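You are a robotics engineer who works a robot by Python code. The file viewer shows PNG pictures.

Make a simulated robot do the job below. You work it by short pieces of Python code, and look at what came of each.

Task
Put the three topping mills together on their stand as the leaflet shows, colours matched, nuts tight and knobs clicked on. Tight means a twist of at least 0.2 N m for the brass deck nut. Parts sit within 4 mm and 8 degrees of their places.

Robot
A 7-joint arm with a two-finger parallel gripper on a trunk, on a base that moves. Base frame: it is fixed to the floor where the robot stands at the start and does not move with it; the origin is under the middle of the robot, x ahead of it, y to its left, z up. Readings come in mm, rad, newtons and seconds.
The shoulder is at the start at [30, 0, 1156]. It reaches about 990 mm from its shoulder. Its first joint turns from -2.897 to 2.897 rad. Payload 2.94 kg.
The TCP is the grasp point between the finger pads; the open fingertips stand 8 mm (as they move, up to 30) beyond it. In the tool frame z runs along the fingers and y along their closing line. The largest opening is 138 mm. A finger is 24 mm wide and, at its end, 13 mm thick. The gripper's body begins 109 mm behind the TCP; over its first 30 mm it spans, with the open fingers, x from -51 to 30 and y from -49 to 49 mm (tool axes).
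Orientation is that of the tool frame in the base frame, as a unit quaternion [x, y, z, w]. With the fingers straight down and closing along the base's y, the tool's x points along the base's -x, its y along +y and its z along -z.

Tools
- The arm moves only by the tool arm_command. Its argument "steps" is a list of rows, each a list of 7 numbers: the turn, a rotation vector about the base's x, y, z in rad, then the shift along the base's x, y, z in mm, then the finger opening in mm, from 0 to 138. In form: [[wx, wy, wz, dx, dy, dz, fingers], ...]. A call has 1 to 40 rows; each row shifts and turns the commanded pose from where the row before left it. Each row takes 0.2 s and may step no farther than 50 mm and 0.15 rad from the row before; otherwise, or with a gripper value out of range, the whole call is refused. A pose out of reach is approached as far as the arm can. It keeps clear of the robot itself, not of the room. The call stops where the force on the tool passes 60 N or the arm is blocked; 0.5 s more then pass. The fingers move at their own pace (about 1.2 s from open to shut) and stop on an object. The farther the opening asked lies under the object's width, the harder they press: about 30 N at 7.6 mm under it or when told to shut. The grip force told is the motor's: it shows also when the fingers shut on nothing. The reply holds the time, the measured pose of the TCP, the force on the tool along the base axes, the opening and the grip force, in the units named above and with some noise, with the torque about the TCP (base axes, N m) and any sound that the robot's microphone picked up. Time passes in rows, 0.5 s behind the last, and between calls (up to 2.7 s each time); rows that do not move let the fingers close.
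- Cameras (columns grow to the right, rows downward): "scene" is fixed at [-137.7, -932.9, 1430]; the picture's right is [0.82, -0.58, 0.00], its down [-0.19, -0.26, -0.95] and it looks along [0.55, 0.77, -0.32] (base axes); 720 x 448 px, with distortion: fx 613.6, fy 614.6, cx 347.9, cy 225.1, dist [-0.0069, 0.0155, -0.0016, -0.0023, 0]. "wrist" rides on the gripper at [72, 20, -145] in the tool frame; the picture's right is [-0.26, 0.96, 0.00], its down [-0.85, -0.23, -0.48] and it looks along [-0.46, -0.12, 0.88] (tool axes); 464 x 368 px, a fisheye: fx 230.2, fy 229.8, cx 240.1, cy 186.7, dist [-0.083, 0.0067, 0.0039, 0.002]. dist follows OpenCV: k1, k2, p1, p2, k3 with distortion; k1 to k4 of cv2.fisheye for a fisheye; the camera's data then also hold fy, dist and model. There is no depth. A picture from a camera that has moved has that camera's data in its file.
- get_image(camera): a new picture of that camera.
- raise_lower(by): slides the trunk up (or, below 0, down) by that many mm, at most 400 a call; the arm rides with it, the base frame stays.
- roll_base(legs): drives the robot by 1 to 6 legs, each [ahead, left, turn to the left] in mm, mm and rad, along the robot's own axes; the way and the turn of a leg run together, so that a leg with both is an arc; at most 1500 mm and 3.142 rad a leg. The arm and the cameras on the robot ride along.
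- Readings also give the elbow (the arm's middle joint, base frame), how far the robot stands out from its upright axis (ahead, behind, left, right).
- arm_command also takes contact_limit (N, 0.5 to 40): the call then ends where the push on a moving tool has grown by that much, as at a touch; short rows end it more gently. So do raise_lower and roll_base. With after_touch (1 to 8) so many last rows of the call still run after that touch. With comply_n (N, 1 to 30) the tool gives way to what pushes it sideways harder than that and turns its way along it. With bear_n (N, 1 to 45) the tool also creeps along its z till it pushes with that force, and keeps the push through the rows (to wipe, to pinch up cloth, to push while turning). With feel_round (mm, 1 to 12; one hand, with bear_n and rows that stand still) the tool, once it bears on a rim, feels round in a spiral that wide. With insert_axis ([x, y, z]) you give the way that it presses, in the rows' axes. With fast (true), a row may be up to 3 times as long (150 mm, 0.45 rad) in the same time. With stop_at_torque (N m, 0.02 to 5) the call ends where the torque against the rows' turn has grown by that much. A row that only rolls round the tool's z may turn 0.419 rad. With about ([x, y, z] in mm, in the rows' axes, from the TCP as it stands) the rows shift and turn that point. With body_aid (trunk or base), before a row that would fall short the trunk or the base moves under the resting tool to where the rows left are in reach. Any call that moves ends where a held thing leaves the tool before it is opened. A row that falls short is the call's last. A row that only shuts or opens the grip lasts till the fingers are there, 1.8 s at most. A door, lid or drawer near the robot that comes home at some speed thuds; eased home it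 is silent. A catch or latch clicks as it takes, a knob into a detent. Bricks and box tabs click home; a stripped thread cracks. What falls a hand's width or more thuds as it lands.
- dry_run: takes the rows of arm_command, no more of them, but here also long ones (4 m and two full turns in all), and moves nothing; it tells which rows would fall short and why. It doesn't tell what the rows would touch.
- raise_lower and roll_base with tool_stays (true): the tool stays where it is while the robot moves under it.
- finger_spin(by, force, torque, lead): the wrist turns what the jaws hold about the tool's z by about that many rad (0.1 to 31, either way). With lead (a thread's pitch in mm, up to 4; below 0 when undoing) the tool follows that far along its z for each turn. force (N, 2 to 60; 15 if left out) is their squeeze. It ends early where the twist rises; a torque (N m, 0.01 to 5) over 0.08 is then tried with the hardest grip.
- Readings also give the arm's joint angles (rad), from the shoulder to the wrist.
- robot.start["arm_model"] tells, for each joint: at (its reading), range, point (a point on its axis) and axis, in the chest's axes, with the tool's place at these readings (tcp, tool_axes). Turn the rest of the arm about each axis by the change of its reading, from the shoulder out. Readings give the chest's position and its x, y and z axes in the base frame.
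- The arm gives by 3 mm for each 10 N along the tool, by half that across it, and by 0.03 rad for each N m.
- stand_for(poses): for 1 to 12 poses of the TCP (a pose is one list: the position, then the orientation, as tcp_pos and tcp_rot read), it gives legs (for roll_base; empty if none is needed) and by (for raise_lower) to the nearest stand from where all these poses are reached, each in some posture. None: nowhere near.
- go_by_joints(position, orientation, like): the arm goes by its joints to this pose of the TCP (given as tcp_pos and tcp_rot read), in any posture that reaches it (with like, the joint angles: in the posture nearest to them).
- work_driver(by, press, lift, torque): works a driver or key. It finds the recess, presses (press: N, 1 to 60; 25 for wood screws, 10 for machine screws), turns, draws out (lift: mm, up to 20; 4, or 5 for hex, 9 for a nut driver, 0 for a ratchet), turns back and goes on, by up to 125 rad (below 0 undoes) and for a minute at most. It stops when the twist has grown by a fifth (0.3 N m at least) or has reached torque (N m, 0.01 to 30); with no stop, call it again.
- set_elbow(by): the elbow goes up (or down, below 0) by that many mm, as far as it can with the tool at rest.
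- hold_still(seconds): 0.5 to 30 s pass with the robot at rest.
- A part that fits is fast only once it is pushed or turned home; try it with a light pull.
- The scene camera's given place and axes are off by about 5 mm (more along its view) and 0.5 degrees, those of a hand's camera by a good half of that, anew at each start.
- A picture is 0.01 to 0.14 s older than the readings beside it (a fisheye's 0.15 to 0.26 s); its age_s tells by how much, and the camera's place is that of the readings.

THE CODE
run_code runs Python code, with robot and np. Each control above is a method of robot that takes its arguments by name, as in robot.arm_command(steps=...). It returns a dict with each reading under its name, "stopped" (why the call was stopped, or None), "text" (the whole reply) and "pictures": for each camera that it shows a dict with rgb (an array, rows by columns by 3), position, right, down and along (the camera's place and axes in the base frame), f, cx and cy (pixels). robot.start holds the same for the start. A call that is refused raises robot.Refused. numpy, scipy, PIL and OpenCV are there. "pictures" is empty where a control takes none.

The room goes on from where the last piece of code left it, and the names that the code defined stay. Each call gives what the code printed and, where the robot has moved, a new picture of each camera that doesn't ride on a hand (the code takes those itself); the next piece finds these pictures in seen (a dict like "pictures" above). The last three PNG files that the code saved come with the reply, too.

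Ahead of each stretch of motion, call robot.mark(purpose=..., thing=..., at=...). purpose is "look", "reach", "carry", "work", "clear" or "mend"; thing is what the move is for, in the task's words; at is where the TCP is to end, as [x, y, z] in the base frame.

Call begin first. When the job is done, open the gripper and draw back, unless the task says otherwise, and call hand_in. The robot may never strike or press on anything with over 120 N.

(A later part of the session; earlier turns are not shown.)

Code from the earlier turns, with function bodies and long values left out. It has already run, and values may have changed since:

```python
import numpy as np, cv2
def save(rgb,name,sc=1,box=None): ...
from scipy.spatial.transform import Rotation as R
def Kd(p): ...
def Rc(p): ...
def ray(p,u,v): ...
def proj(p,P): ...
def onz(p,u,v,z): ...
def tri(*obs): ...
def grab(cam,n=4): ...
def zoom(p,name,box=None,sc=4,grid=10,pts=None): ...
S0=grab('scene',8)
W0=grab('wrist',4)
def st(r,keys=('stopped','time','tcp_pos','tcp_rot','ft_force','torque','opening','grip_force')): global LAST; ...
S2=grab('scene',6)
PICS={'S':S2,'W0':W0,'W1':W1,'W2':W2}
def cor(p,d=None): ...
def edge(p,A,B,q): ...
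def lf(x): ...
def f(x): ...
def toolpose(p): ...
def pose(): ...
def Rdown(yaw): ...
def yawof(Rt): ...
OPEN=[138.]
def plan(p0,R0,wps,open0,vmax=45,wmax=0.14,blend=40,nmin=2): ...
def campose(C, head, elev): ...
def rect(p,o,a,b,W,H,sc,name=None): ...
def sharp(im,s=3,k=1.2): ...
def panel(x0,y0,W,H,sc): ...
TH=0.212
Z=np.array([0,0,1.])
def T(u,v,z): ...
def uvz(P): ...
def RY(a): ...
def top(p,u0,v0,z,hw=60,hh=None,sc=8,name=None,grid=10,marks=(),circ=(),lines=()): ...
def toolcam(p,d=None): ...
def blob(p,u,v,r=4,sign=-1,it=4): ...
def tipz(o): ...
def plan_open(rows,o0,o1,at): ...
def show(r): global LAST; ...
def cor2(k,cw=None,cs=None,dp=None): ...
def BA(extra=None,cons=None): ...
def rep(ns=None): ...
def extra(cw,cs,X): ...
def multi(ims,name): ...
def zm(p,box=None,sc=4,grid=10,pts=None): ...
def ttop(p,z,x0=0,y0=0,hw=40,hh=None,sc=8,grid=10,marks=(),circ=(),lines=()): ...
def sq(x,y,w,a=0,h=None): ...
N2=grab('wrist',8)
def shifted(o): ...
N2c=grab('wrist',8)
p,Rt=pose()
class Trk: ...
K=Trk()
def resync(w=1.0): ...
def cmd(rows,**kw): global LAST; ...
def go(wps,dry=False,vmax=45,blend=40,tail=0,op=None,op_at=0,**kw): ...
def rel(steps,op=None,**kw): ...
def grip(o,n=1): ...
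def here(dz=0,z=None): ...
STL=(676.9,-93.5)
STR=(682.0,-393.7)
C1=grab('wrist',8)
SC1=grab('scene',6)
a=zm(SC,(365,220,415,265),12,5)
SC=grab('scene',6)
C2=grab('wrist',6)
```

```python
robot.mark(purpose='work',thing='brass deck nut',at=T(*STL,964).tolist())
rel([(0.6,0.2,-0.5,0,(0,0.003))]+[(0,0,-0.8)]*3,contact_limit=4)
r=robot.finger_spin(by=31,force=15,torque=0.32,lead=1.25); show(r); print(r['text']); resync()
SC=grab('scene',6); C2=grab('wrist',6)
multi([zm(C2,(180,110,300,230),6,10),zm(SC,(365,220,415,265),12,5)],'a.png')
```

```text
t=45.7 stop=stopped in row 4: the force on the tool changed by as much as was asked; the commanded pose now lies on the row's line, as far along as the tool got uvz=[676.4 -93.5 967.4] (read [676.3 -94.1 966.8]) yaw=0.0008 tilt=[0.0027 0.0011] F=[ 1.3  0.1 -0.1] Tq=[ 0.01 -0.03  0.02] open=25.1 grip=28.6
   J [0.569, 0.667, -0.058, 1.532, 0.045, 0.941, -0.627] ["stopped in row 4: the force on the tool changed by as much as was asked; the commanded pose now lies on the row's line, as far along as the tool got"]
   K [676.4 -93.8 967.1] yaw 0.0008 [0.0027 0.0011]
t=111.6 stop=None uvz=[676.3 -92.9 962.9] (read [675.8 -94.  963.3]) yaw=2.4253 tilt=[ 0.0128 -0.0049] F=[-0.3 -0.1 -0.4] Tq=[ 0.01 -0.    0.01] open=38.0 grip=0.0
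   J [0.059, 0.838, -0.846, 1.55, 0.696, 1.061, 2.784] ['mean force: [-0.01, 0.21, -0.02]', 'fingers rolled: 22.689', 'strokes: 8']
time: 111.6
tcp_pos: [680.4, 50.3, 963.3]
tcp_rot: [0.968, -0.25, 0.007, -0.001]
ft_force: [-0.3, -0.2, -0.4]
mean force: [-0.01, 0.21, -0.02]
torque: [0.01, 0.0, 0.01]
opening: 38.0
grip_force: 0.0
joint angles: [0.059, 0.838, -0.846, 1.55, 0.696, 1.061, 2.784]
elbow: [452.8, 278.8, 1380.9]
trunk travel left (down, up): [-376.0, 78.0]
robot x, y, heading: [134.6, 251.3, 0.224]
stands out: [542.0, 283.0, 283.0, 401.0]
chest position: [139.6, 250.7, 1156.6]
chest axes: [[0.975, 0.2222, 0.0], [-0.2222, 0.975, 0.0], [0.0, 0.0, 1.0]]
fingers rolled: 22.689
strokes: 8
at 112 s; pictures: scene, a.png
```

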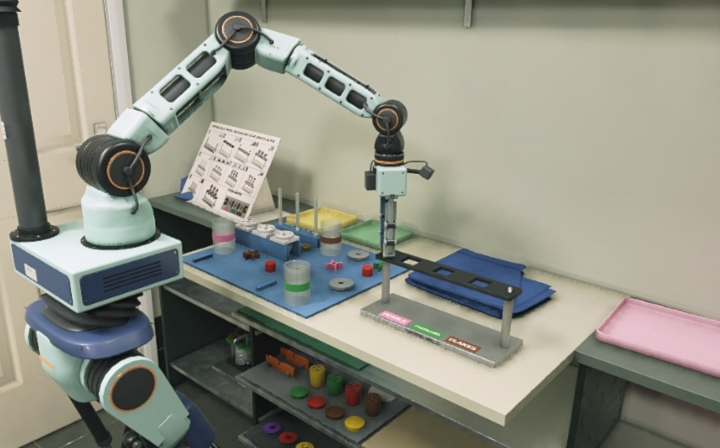

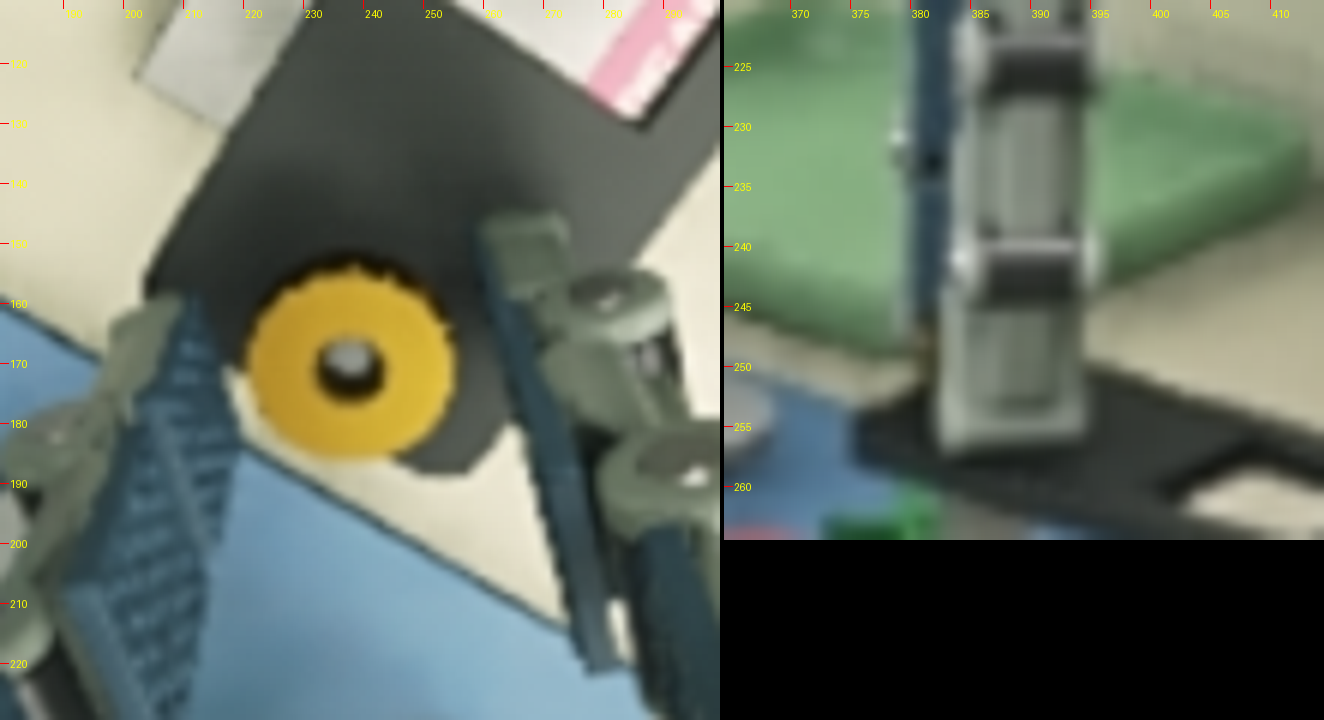

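```python
print({k:v for k,v in r.items() if k not in('pictures','text')})
p,Rt=pose()
ims=[top(C2,676,-125,z,55,40,6,grid=10,lines=[sq(679.5+0.018*(-85),-243.6+85,36.6,0.018),sq(679.5,-243.6,58,0.018,330)],circ=[(676.9,-93.5,13)]) for z in (929,945)]
multi(ims,'a.png')
```

```text
{'stopped': None, 'time': 111.6, 'tcp_pos': [680.4, 50.3, 963.3], 'tcp_rot': [0.968, -0.25, 0.007, -0.001], 'ft_force': [-0.3, -0.2, -0.4], 'mean force': [-0.01, 0.21, -0.02], 'torque': [0.01, 0.0, 0.01], 'opening': 38.0, 'grip_force': 0.0, 'joint angles': [0.059, 0.838, -0.846, 1.55, 0.696, 1.061, 2.784], 'elbow': [452.8, 278.8, 1380.9], 'trunk travel left (down, up)': [-376.0, 78.0], 'robot x, y, heading': [134.6, 251.3, 0.224], 'stands out': [542.0, 283.0, 283.0, 401.0], 'chest position': [139.6, 250.7, 1156.6], 'chest axes': [[0.975, 0.2222, 0.0], [-0.2222, 0.975, 0.0], [0.0, 0.0, 1.0]], 'fingers rolled': 22.689, 'strokes': 8}
at 112 s; pictures: a.png
```

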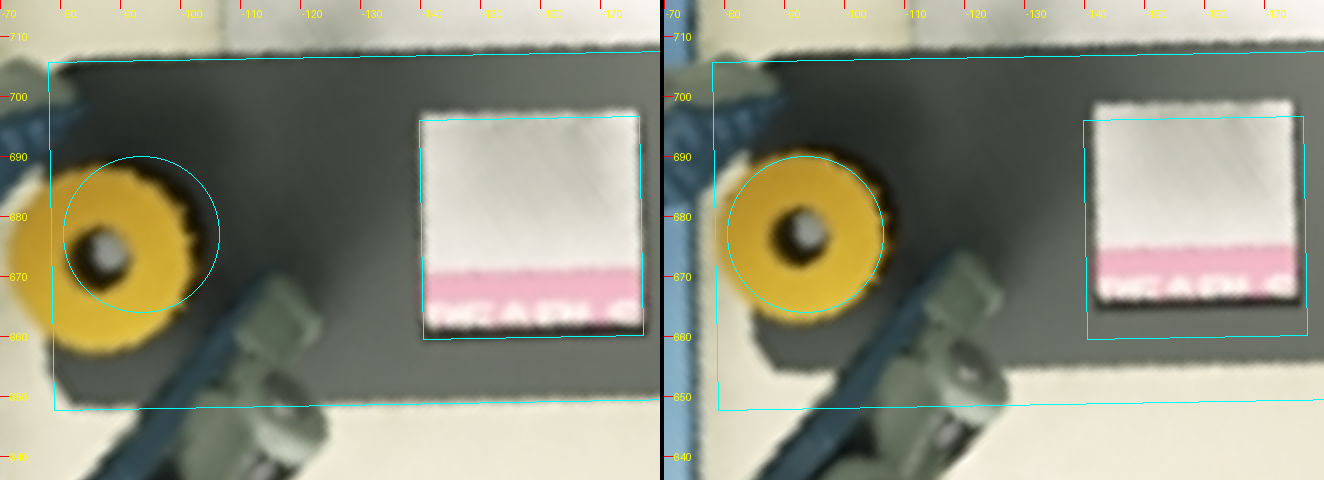

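```python
r=robot.finger_spin(by=14,force=15,torque=0.32,lead=1.25); show(r); resync()
SC=grab('scene',6); C2=grab('wrist',6)
multi([zm(C2,(180,110,300,230),6,10),zm(SC,(365,220,415,265),12,5)],'a.png')
```

```text
t=133.7 stop=the twist at the wrist rose to the torque asked for uvz=[676.3 -93.5 963.1] (read [676.2 -94.4 963. ]) yaw=-2.7936 tilt=[0.0058 0.0008] F=[-0.1 -1.1  1.4] Tq=[ 0.01 -0.02 -0.04] open=38.0 grip=0.2
   J [0.194, 0.761, -0.621, 1.538, 0.501, 1.0, 1.848] ['mean force: [0.07, 0.04, 0.81]', 'fingers rolled: 2.601', 'strokes: 3', 'stopped: the twist at the wrist rose to the torque asked for']
at 134 s; pictures: scene, a.png
```

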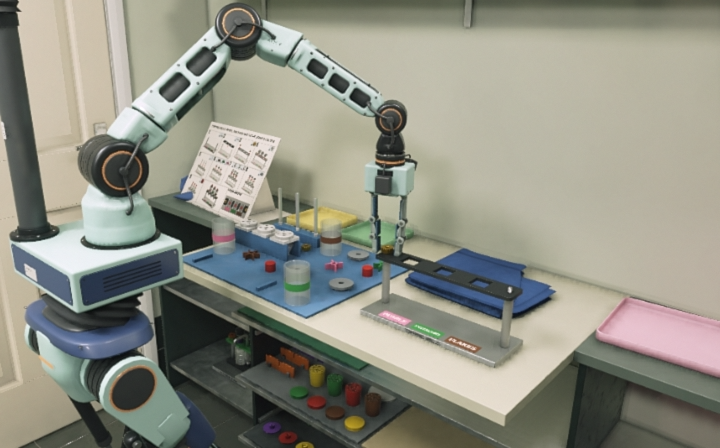

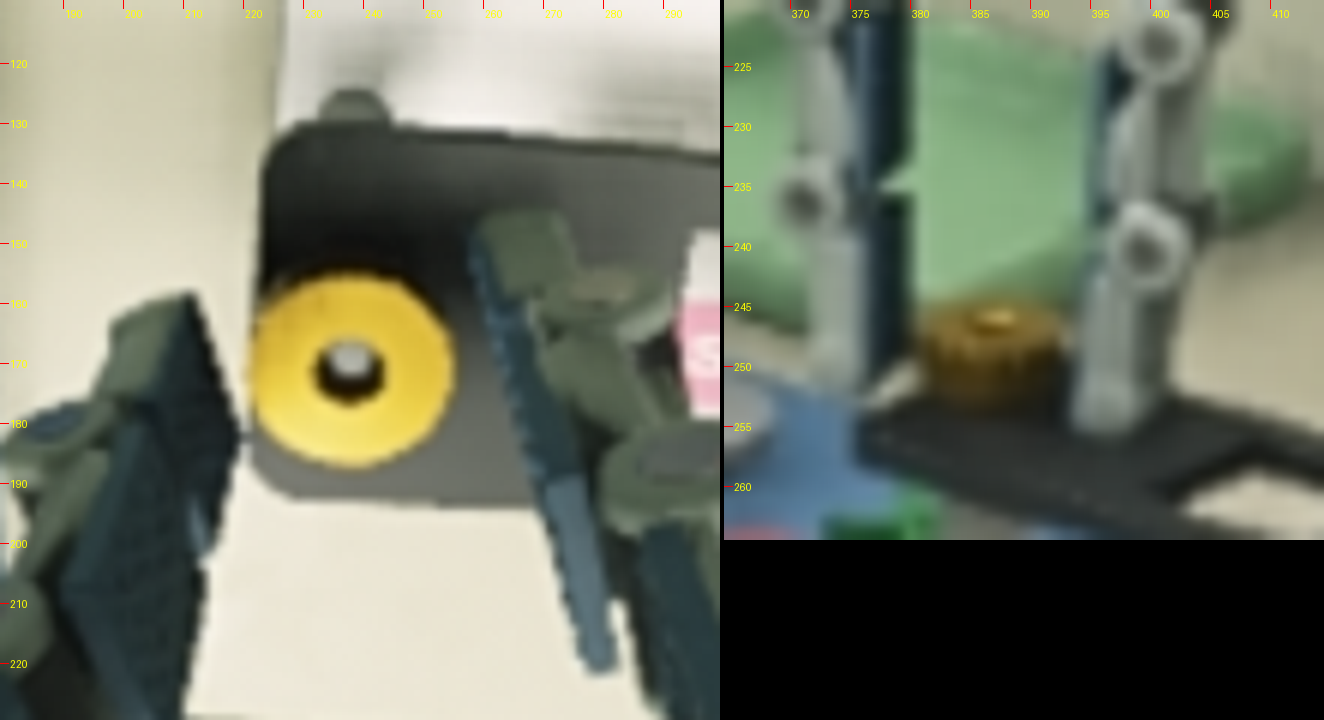

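```python
p0,R0=toolpose(W0)
pts=[p0+R0@np.array([x,y,z]) for x in(-51,30) for y in(-49,49) for z in (-115,)]+[p0+R0@np.array([x,y,-109]) for x in(-23,23) for y in(-27,27)]
a=zm(S0,(240,130,340,230),7,10,pts=proj(cor(S0),pts))
print('brown',uvz(tri((cor2('N2'),92.2,160.8),(cor2('S'),330.3,221.3))[0]))
print('pink',uvz(tri((cor2('W3'),194,161.5),(cor2('S'),222.8,220.2),(cor2('W2'),325.5,191.5))[0]))
print('green',uvz(tri((cor2('W1'),295.3,181.5),(cor2('S'),296.7,263.2))[0]))
b=top(N2,800,260,890,70,70,5,grid=10,circ=[(818,222,28)])
multi([a,b],'a.png')
```

```text
brown [826.74768315 224.97619521 896.1       ]
pink [626.64417834 444.90483673 894.5       ]
green [544.97801148  61.19825979 900.4       ]
at 134 s; pictures: a.png
```

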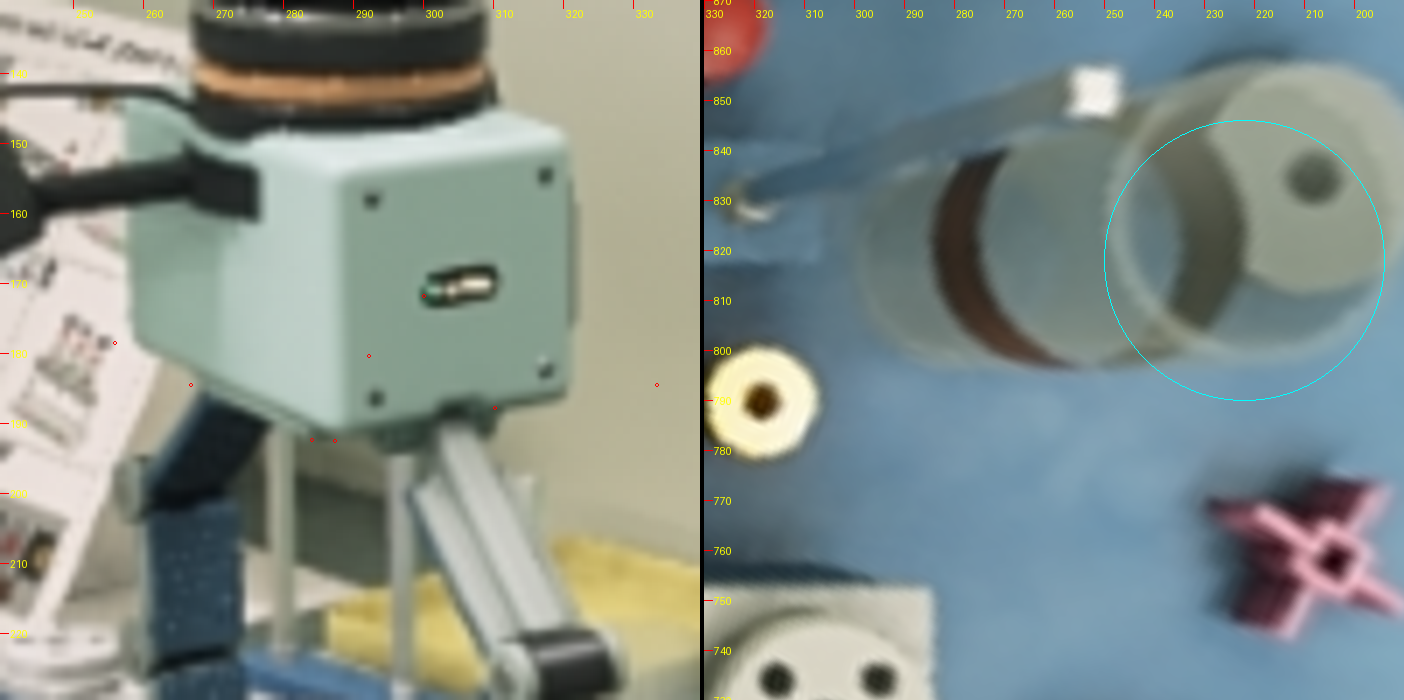

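```python
def Rmix(a,b,t): return RY(a+(b-a)*t)
robot.mark(purpose='reach',thing='brass deck nut',at=T(787,283,839).tolist())
y0=yawof(K.R)-TH; print(y0)
go([(here(z=995),),(T(730,95,1000),Rmix(y0,-0.4,0.55)),(T(785,277,985),RY(-0.4)),(T(787.2,283.2,885),)],blend=30)
N1=grab('wrist',8); PICS['N1']=N1
multi([ttop(N1,K.p[2]-819.5,0,0,30,30,11,5,circ=[(0,0,14)]),zm(N1,(140,60,340,260),3.5,10)],'a.png')
```

```text
-2.793576562073788
   dev [-0.8 -0.5 -0.9] [-0.0022  0.0001  0.0008]
t=138.6 stop=None uvz=[786.8 283.1 884.5] (read [786.1 282.2 883.8]) yaw=-0.3992 tilt=[-0.0001 -0.0022] F=[-0.4  0.7  0.6] Tq=[ 0.    0.02 -0.02] open=17.1 grip=0.1
   J [-0.143, 0.845, -0.056, 1.473, 0.052, 0.824, 0.482] 
   K [786.8 282.9 884.6] yaw -0.3996 [-0.0001 -0.0011]
at 139 s; pictures: scene, a.png
```

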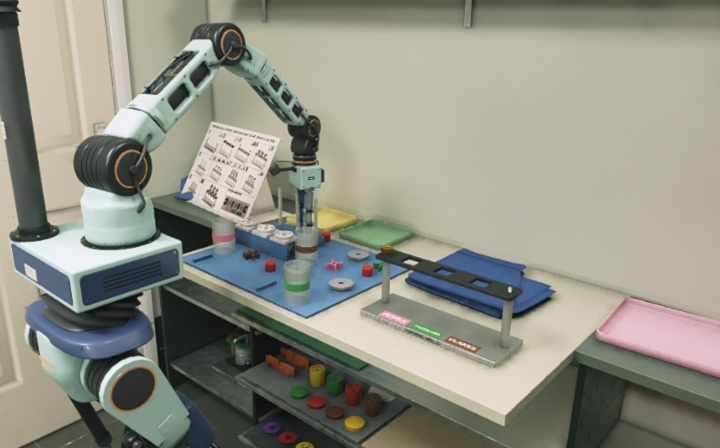

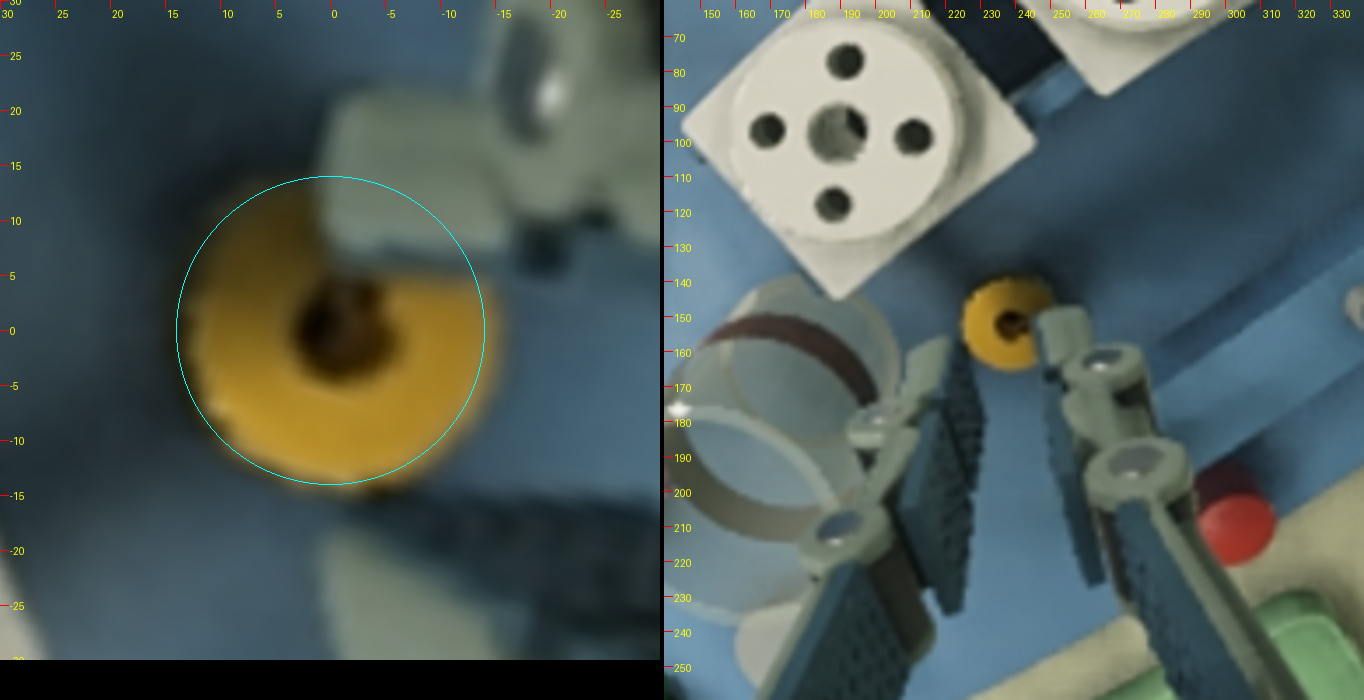

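```python
SN=grab('scene',8)
multi([zm(SC,(355,235,535,375),3.8,10),zm(SN,(355,235,535,375),3.8,10)],'a.png')
def shift(a,b,box):
    A=cv2.cvtColor(a['rgb'],cv2.COLOR_RGB2GRAY).astype(np.float32)[box[1]:box[3],box[0]:box[2]];B=cv2.cvtColor(b['rgb'],cv2.COLOR_RGB2GRAY).astype(np.float32)[box[1]:box[3],box[0]:box[2]]
    w=np.eye(2,3,dtype=np.float32); cc,w=cv2.findTransformECC(A,B,w,cv2.MOTION_TRANSLATION,(3,100,1e-6),None,1); return w[:,2].round(2),round(cc,3)
print(shift(S2,SN,(356,302,412,330)),shift(S2,SN,(440,330,526,370)),shift(SC,SN,(490,275,526,310)))
```

```text
(array([-0.18,  0.03], dtype=float32), 0.983) (array([-0.08, -0.04], dtype=float32), 0.988) (array([-0.02, -0.01], dtype=float32), 0.988)
at 139 s; pictures: a.png
```

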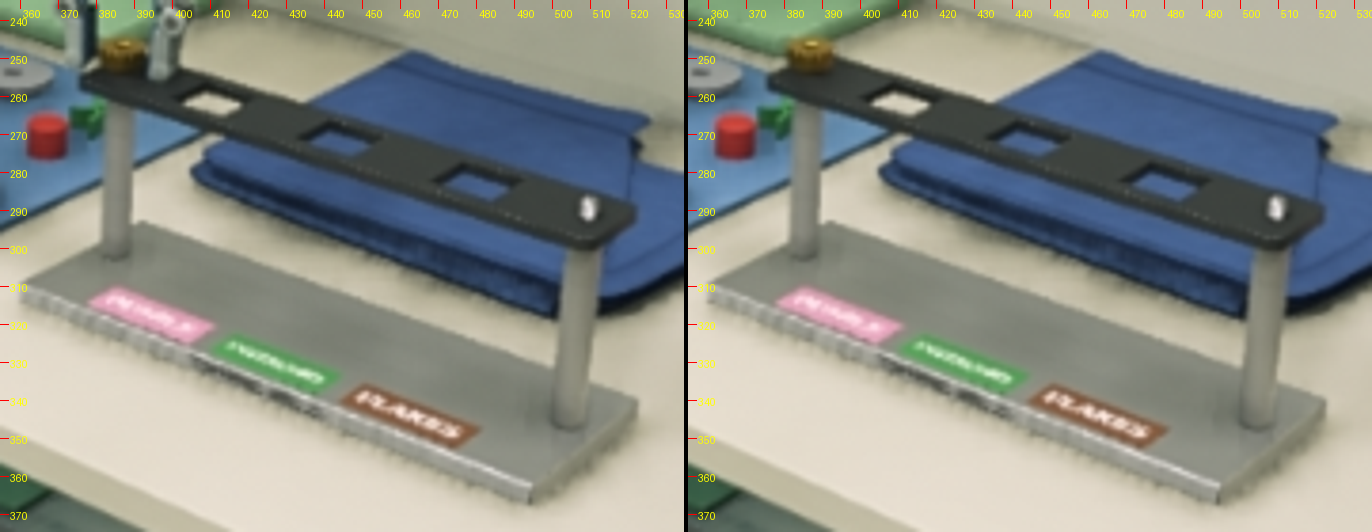

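```python
def tool2uv(x,y,z=0): return uvz(K.R@np.array([x,y,z]))
d=tool2uv(-1.1,0.3)
rel([(d[0],d[1],-8),(0,0,-16),(0,0,-15),(0,0,-7)],op=40,contact_limit=6)
grip(17,2)
N1c=grab('wrist',8)
multi([ttop(N1c,18.5,0,0,30,30,11,5,circ=[(0,0,14),(0,0,4)]),zm(N1c,(180,120,300,240),6,10)],'a.png')
```

```text
t=140.8 stop=None uvz=[788.6 282.2 838.9] (read [789.6 282.7 838.3]) yaw=-0.3979 tilt=[ 0.0004 -0.002 ] F=[ 0.1 -0.1  0.8] Tq=[0.01 0.02 0.  ] open=39.9 grip=0.1
   J [-0.138, 0.934, -0.052, 1.456, 0.056, 0.754, 0.478] 
   K [788.  282.8 838.6] yaw -0.3996 [-0.0001 -0.0011]
t=141.8 stop=None uvz=[788.6 282.2 838.8] (read [789.7 282.7 838.2]) yaw=-0.3979 tilt=[ 0.0006 -0.0021] F=[ 0.1  0.4 -0.4] Tq=[-0.01  0.    0.04] open=26.8 grip=25.1
   J [-0.14, 0.934, -0.052, 1.454, 0.056, 0.754, 0.478] ['mean force: [0.24, 0.03, 0.16]']
   K [788.  282.8 838.6] yaw -0.3996 [-0.0001 -0.0011]
at 142 s; pictures: scene, a.png
```

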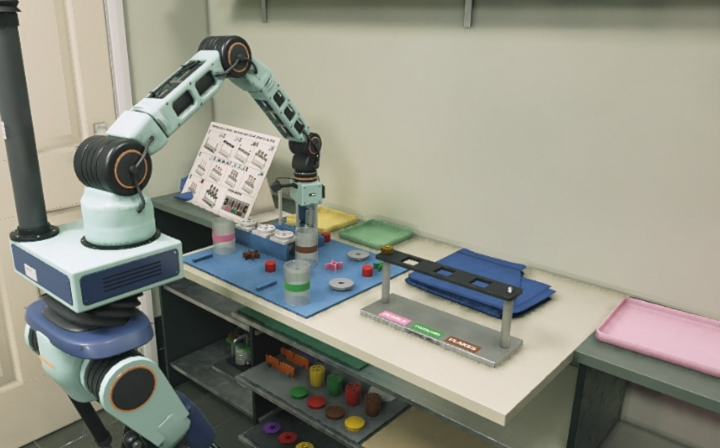

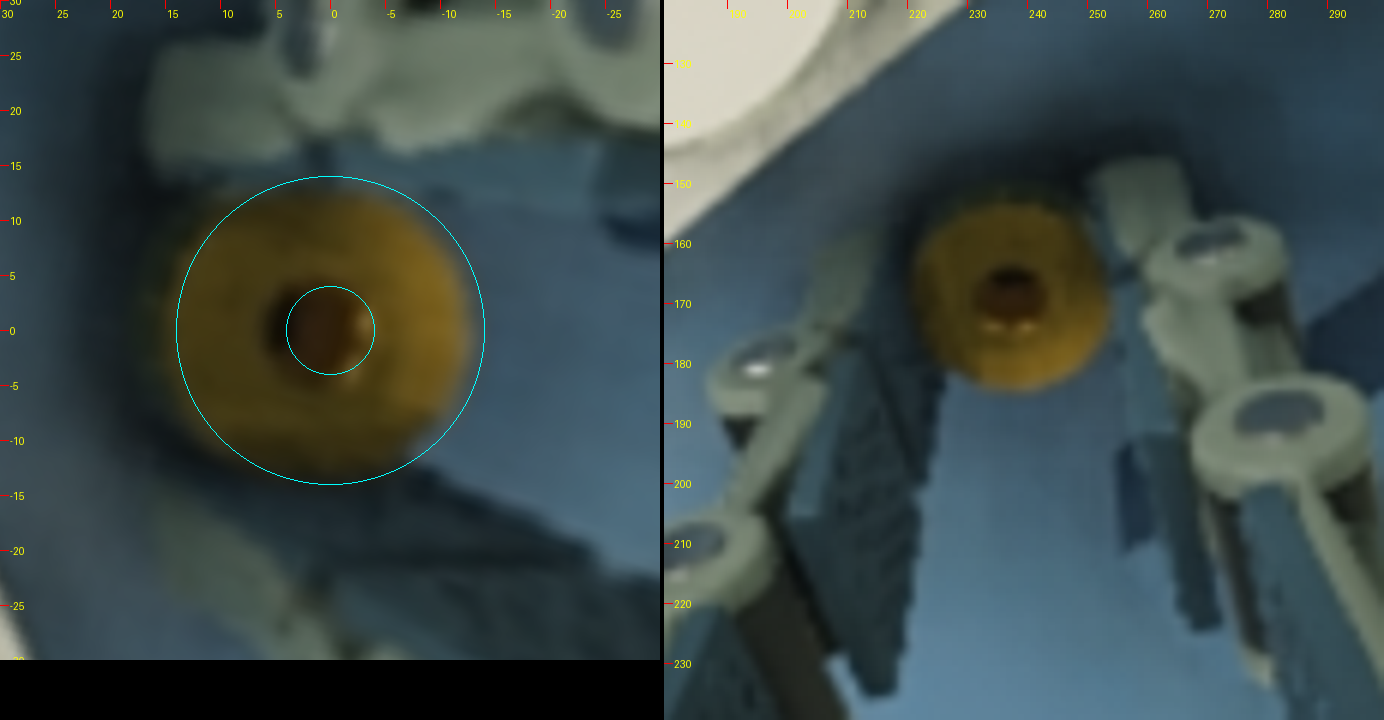

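```python
def roll(a,l):
    global LAST
    r=robot.roll_base(legs=[[float(a),float(l),0]]); LAST=r; resync(); show(r); print('   base',uvz([*r['robot x, y, heading'][:2],0]).round(),r['robot x, y, heading'][2]); return r
robot.mark(purpose='carry',thing='brass deck nut',at=T(*STR,968).tolist())
go([(here(z=985),),(T(740,120,1010),RY(-0.2))],blend=40)
roll(0,-133)
go([(T(704,-370,1012),RY(0)),(T(STR[0]+18,STR[1],990),)],blend=20)
C1=grab('wrist',8); SC1=grab('scene',6)
multi([ttop(C1,K.p[2]-941,15,0,25,25,12,5,marks=[(18,0)]),ttop(C1,19.3,0,0,25,25,12,5,circ=[(0,0,14),(0,0,4)])],'a.png')
zm(SC1,(485,240,545,300),10,5).save('b.png')
```

```text
dev [-1.5  1.9  0.8] [ 0.0032 -0.001   0.0009]
t=144.0 stop=None uvz=[ 738.2  122.9 1010.9] (read [ 738.8  120.9 1010.7]) yaw=-0.1991 tilt=[0.001  0.0032] F=[ 0.1  0.7 -1. ] Tq=[ 0.03 -0.03  0.02] open=26.8 grip=25.1
   J [0.161, 0.552, -0.047, 1.599, 0.035, 0.993, -0.009] 
   K [ 739.5  120.6 1010.3] yaw -0.1997 [0.0003 0.0011]
t=145.9 stop=None uvz=[ 740.6   -9.3 1010.5] (read [ 740.5  -10.5 1009.2]) yaw=-0.1999 tilt=[0.0002 0.0038] F=[-0.3 -0.  -0.1] Tq=[-0.01 -0.02 -0.01] open=26.8 grip=25.4
   J [0.161, 0.552, -0.049, 1.6, 0.033, 0.991, -0.007] 
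   base [192.  84.   0.] 0.223
   dev [-0.3 -3.3  0.4] [-0.0046 -0.0009  0.0018]
t=148.5 stop=None uvz=[ 699.8 -396.4  991.5] (read [ 699.7 -397.5  989.4]) yaw=0.0018 tilt=[ 0.0009 -0.0046] F=[-1.2  1.1 -0.5] Tq=[ 0.01  0.01 -0.03] open=26.8 grip=25.3
   J [0.78, 1.045, -0.052, 0.749, 0.045, 1.342, -0.803] 
   K [ 699.9 -395.3  990.2] yaw 0.0009 [ 0.0004 -0.0023]
at 148 s; pictures: scene, a.png, b.png
```

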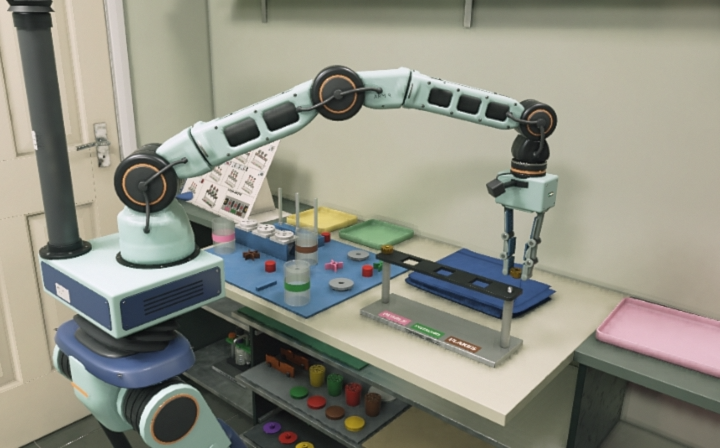

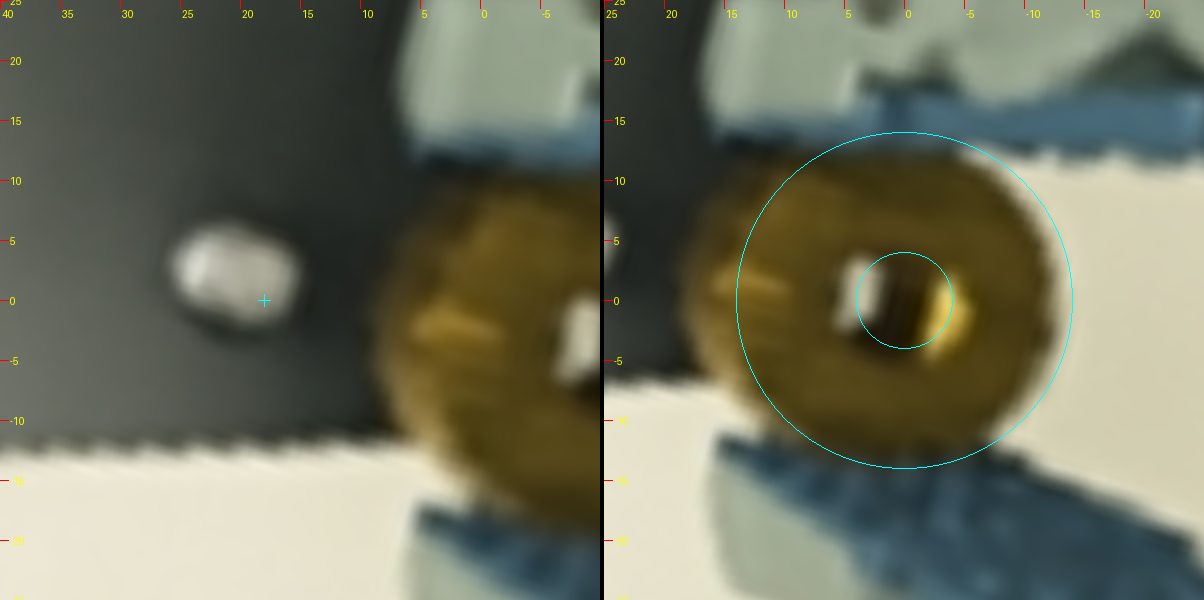

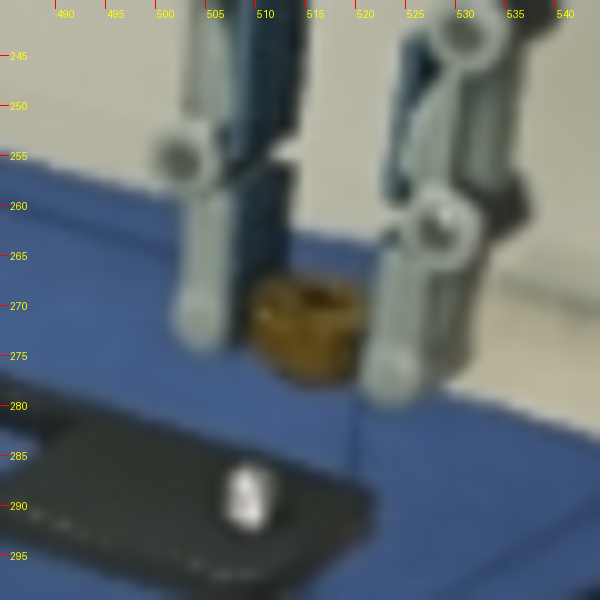

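```python
rel([(-9,1.2,-3),(-6,0.7,-4),(-2.4,0.3,-4)]+[(0,0,-2.5)]*3+[(0,0,-1.5)]*3,contact_limit=4)
SC=grab('scene',6)
zm(SC,(485,255,545,305),10,5).save('b.png')
```

```text
t=151.0 stop=stopped in row 9: the force on the tool changed by as much as was asked; the commanded pose now lies on the row's line, as far along as the tool got uvz=[ 682.  -390.9  973. ] (read [ 682.6 -392.7  973.2]) yaw=0.0015 tilt=[-0.0004 -0.0043] F=[-0.   1.7 -0.4] Tq=[-0.05 -0.01 -0.04] open=26.3 grip=24.6
   J [0.791, 0.993, -0.052, 0.904, 0.044, 1.239, -0.82] ["stopped in row 9: the force on the tool changed by as much as was asked; the commanded pose now lies on the row's line, as far along as the tool got"]
   K [ 682.3 -391.8  973.1] yaw 0.0015 [-0.0004 -0.0043]
at 151 s; pictures: scene, b.png
```

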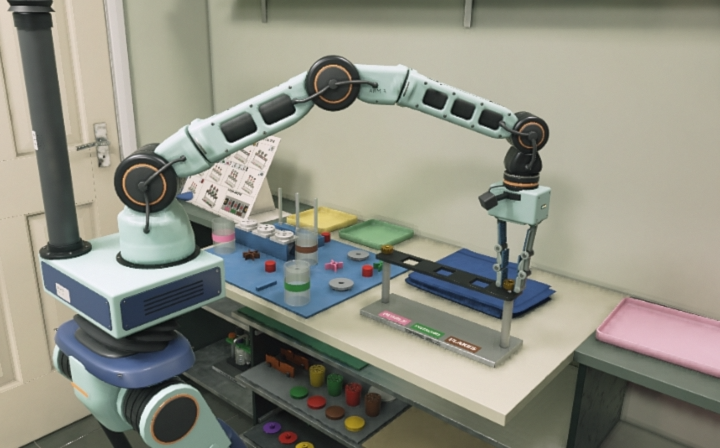

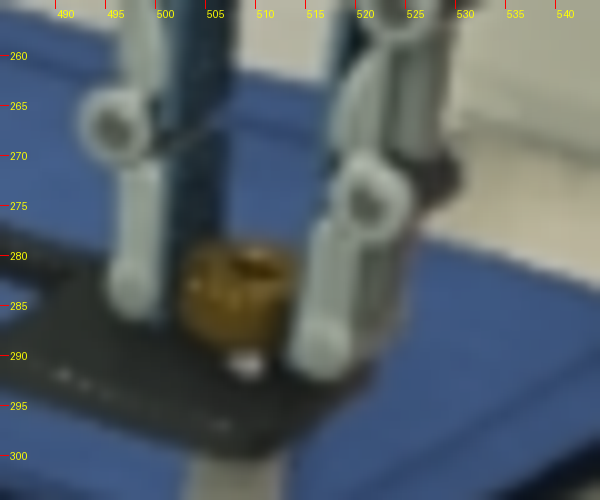

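```python
rel([(0,0.3,-1)]+[(0,0,-1)]*7,contact_limit=6)
```

```text
t=153.0 stop=stopped in row 7: the force on the tool changed by as much as was asked; the commanded pose now lies on the row's line, as far along as the tool got uvz=[ 682.  -393.   967.7] (read [ 683.2 -393.9  967.4]) yaw=-0.0005 tilt=[-0.0014 -0.0066] F=[ 1.8 -4.   1.1] Tq=[ 0.06 -0.   -0.03] open=25.4 grip=29.1
   J [0.789, 1.0, -0.054, 0.904, 0.042, 1.234, -0.819] ["stopped in row 7: the force on the tool changed by as much as was asked; the commanded pose now lies on the row's line, as far along as the tool got"]
   K [ 682.6 -393.4  967.6] yaw -0.0005 [-0.0014 -0.0066]
at 153 s; pictures: scene
```

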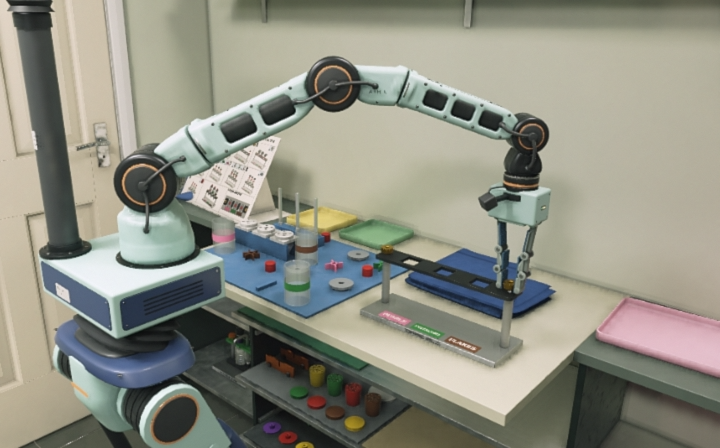

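```python
robot.mark(purpose='work',thing='brass deck nut',at=T(*STR,963).tolist())
rel([(0.3,-0.7,0,0,(0.003,0))])
def spin(**kw):
    global LAST
    r=robot.finger_spin(**kw); LAST=r; show(r); resync(); OPEN[0]=r['opening']; return r
r=spin(by=31,force=15,torque=0.32,lead=1.25)
SC=grab('scene',6); C2=grab('wrist',6)
multi([zm(C2,(180,110,300,230),6,10),zm(SC,(485,255,545,305),10,5)],'a.png')
```

```text
t=153.3 stop=None uvz=[ 681.2 -392.7  966.9] (read [ 683.1 -393.9  967.4]) yaw=-0.0019 tilt=[ 0.001  -0.0028] F=[ 1.1 -3.   0.7] Tq=[-0.11  0.05 -0.03] open=25.4 grip=28.9
   J [0.792, 1.0, -0.052, 0.906, 0.045, 1.232, -0.82] 
   K [ 682.9 -394.1  967.6] yaw -0.0005 [-0.0014 -0.0036]
t=219.4 stop=None uvz=[ 682.1 -392.8  962.4] (read [ 681.5 -394.1  961.9]) yaw=2.4294 tilt=[ 0.0008 -0.0022] F=[ 0.4 -0.1  2.1] Tq=[ 0.03 -0.01  0.04] open=38.1 grip=0.1
   J [0.555, 1.084, -0.637, 0.901, 0.578, 1.3, 2.808] ['mean force: [-0.01, -0.35, 0.95]', 'fingers rolled: 22.689', 'strokes: 8']
at 219 s; pictures: scene, a.png
```

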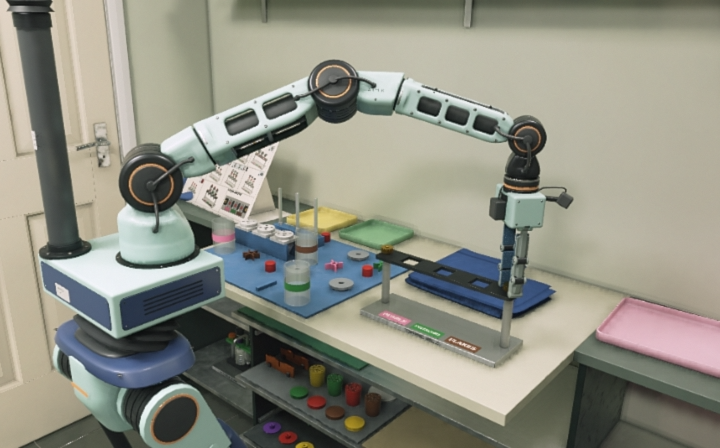

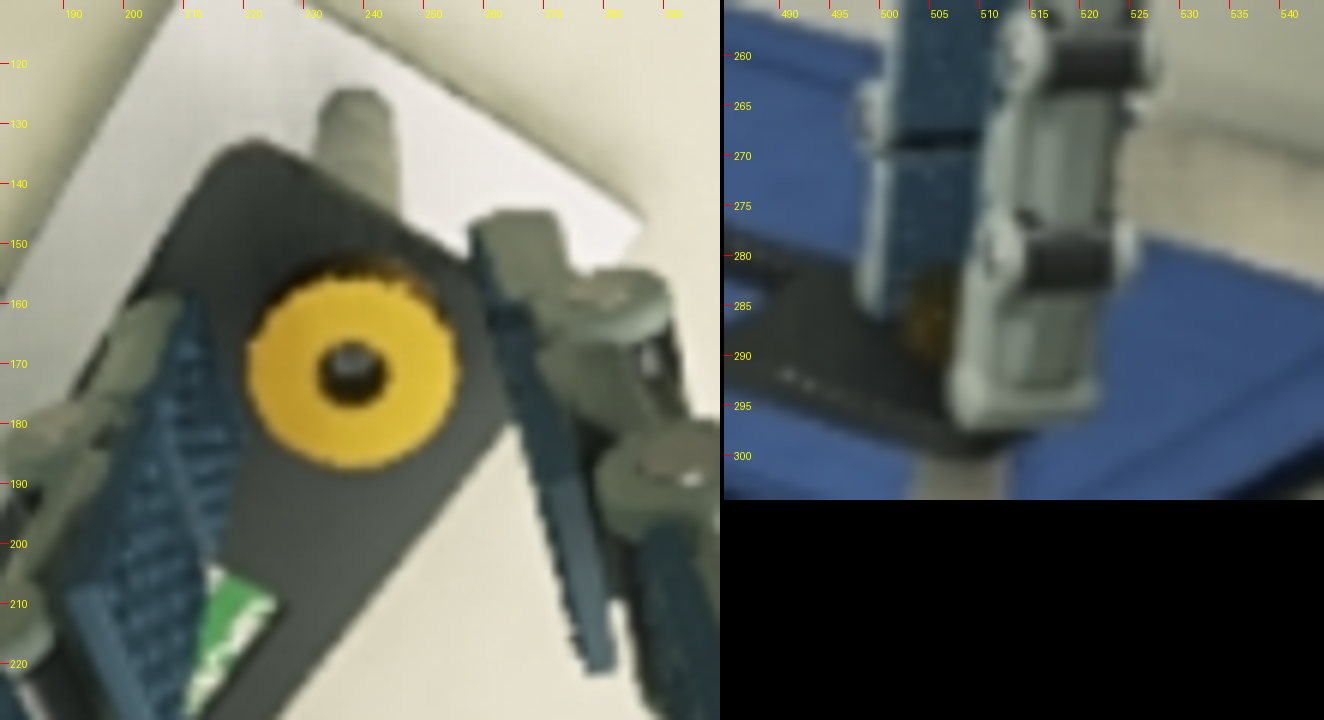

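```python
r=spin(by=14,force=15,torque=0.32,lead=1.25)
SC=grab('scene',6); C2=grab('wrist',6)
multi([zm(C2,None,2,20),zm(SC,(485,255,545,305),8,5)],'a.png')
top(N1,716.7,293.8,871.5,40,40,12,'b.png',grid=5,circ=[(716.7,293.8,24)])
zm(SC,(225,205,320,270),12,5).save('c.png')
```

```text
t=242.3 stop=the twist at the wrist rose to the torque asked for uvz=[ 681.8 -392.2  964.1] (read [ 681.4 -394.3  961.8]) yaw=-2.8235 tilt=[-0.0009  0.0018] F=[-0.9 -0.3  0.7] Tq=[ 0.01 -0.02  0.02] open=38.1 grip=0.0
   J [0.625, 1.052, -0.457, 0.89, 0.414, 1.276, 1.843] ['mean force: [-0.08, 0.39, 0.18]', 'fingers rolled: 2.478', 'strokes: 3', 'stopped: the twist at the wrist rose to the torque asked for']
at 242 s; pictures: scene, a.png, b.png, c.png
```

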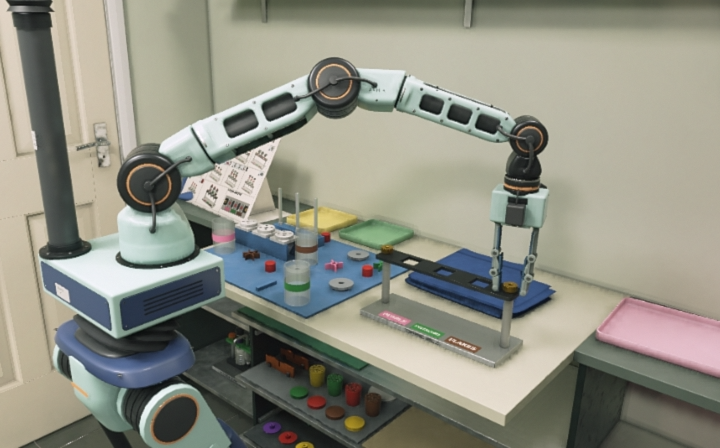

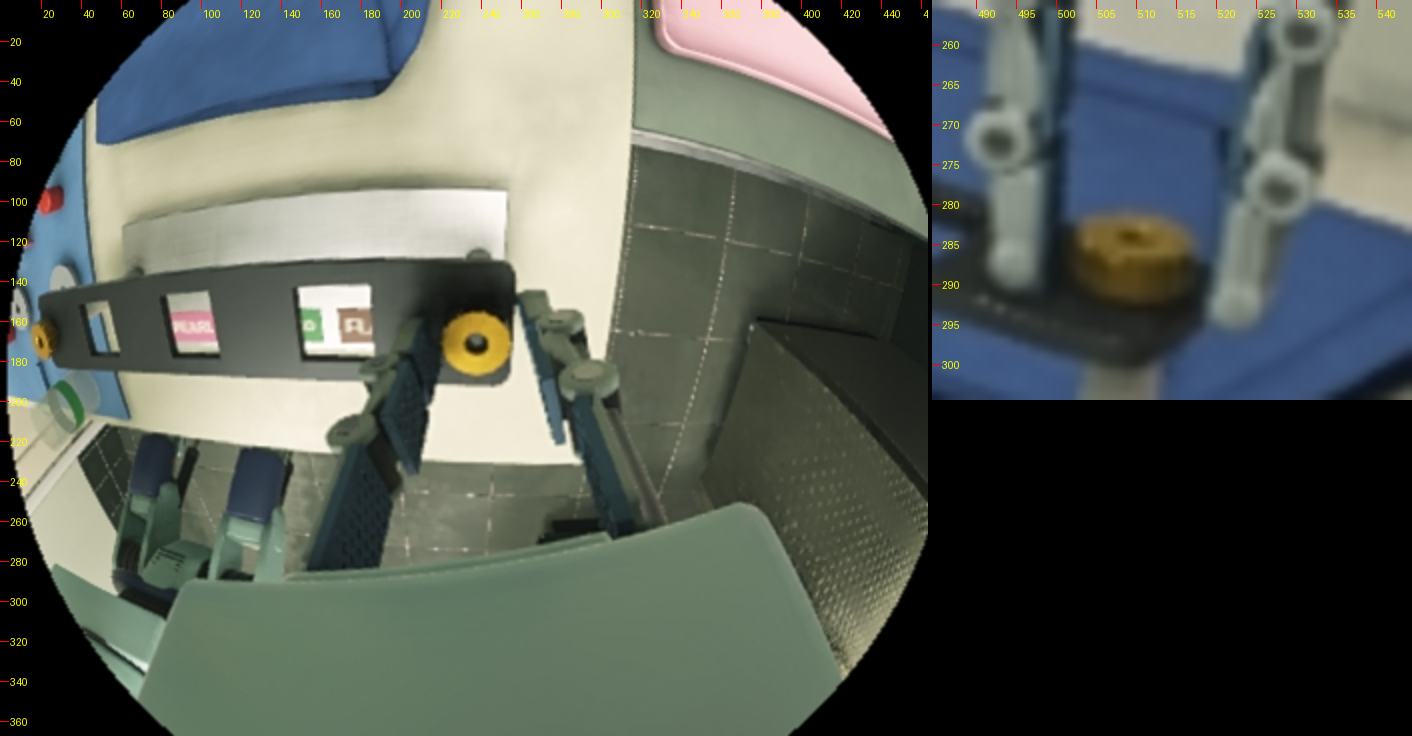

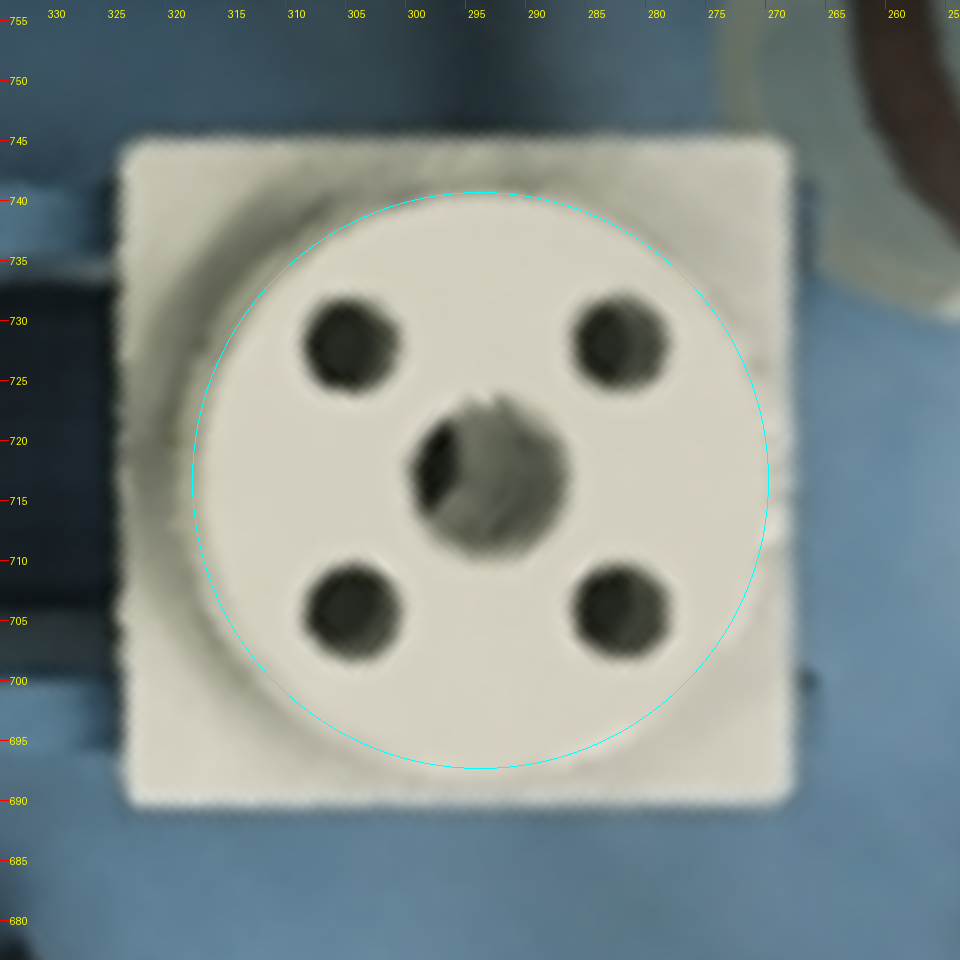

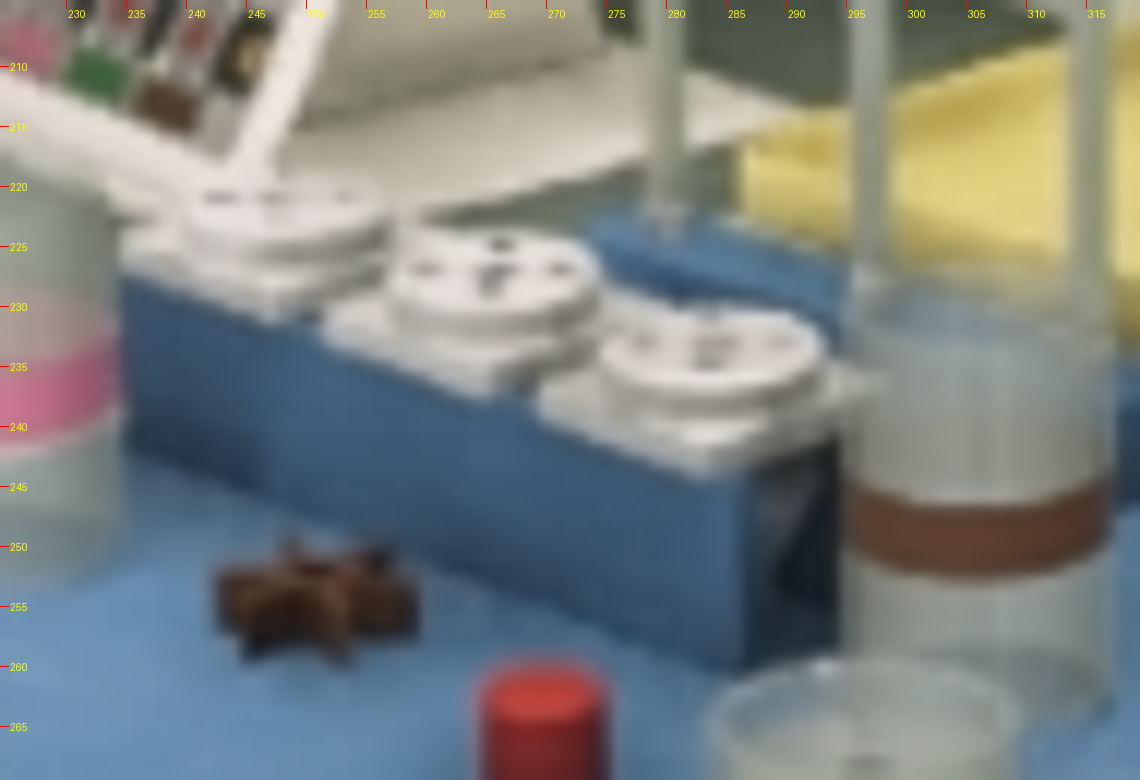

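```python
SC=grab('scene',10)
multi([zm(S2,(170,180,420,325),2.8,20),zm(SC,(170,180,420,325),2.8,20)],'a.png')
a=S2['rgb'].astype(float);b=SC['rgb'].astype(float); b*=np.median(a/np.maximum(b,1),axis=(0,1))
dd=dict(SC); dd['rgb']=np.clip(np.abs(a-b)*4,0,255).astype(np.uint8)
zm(dd,(160,110,620,400),3,20).save('b.png')
print(uvz(onz(cor(SC),305.7,261.3,805)),uvz(onz(cor(S2),330.3,251.5,805)))
top(N1,770,230,805,60,60,7,'c.png',grid=10)
```

```text
[731.01531517 225.087406   805.        ] [829.68998701 227.9681613  805.        ]
at 242 s; pictures: a.png, b.png, c.png
```

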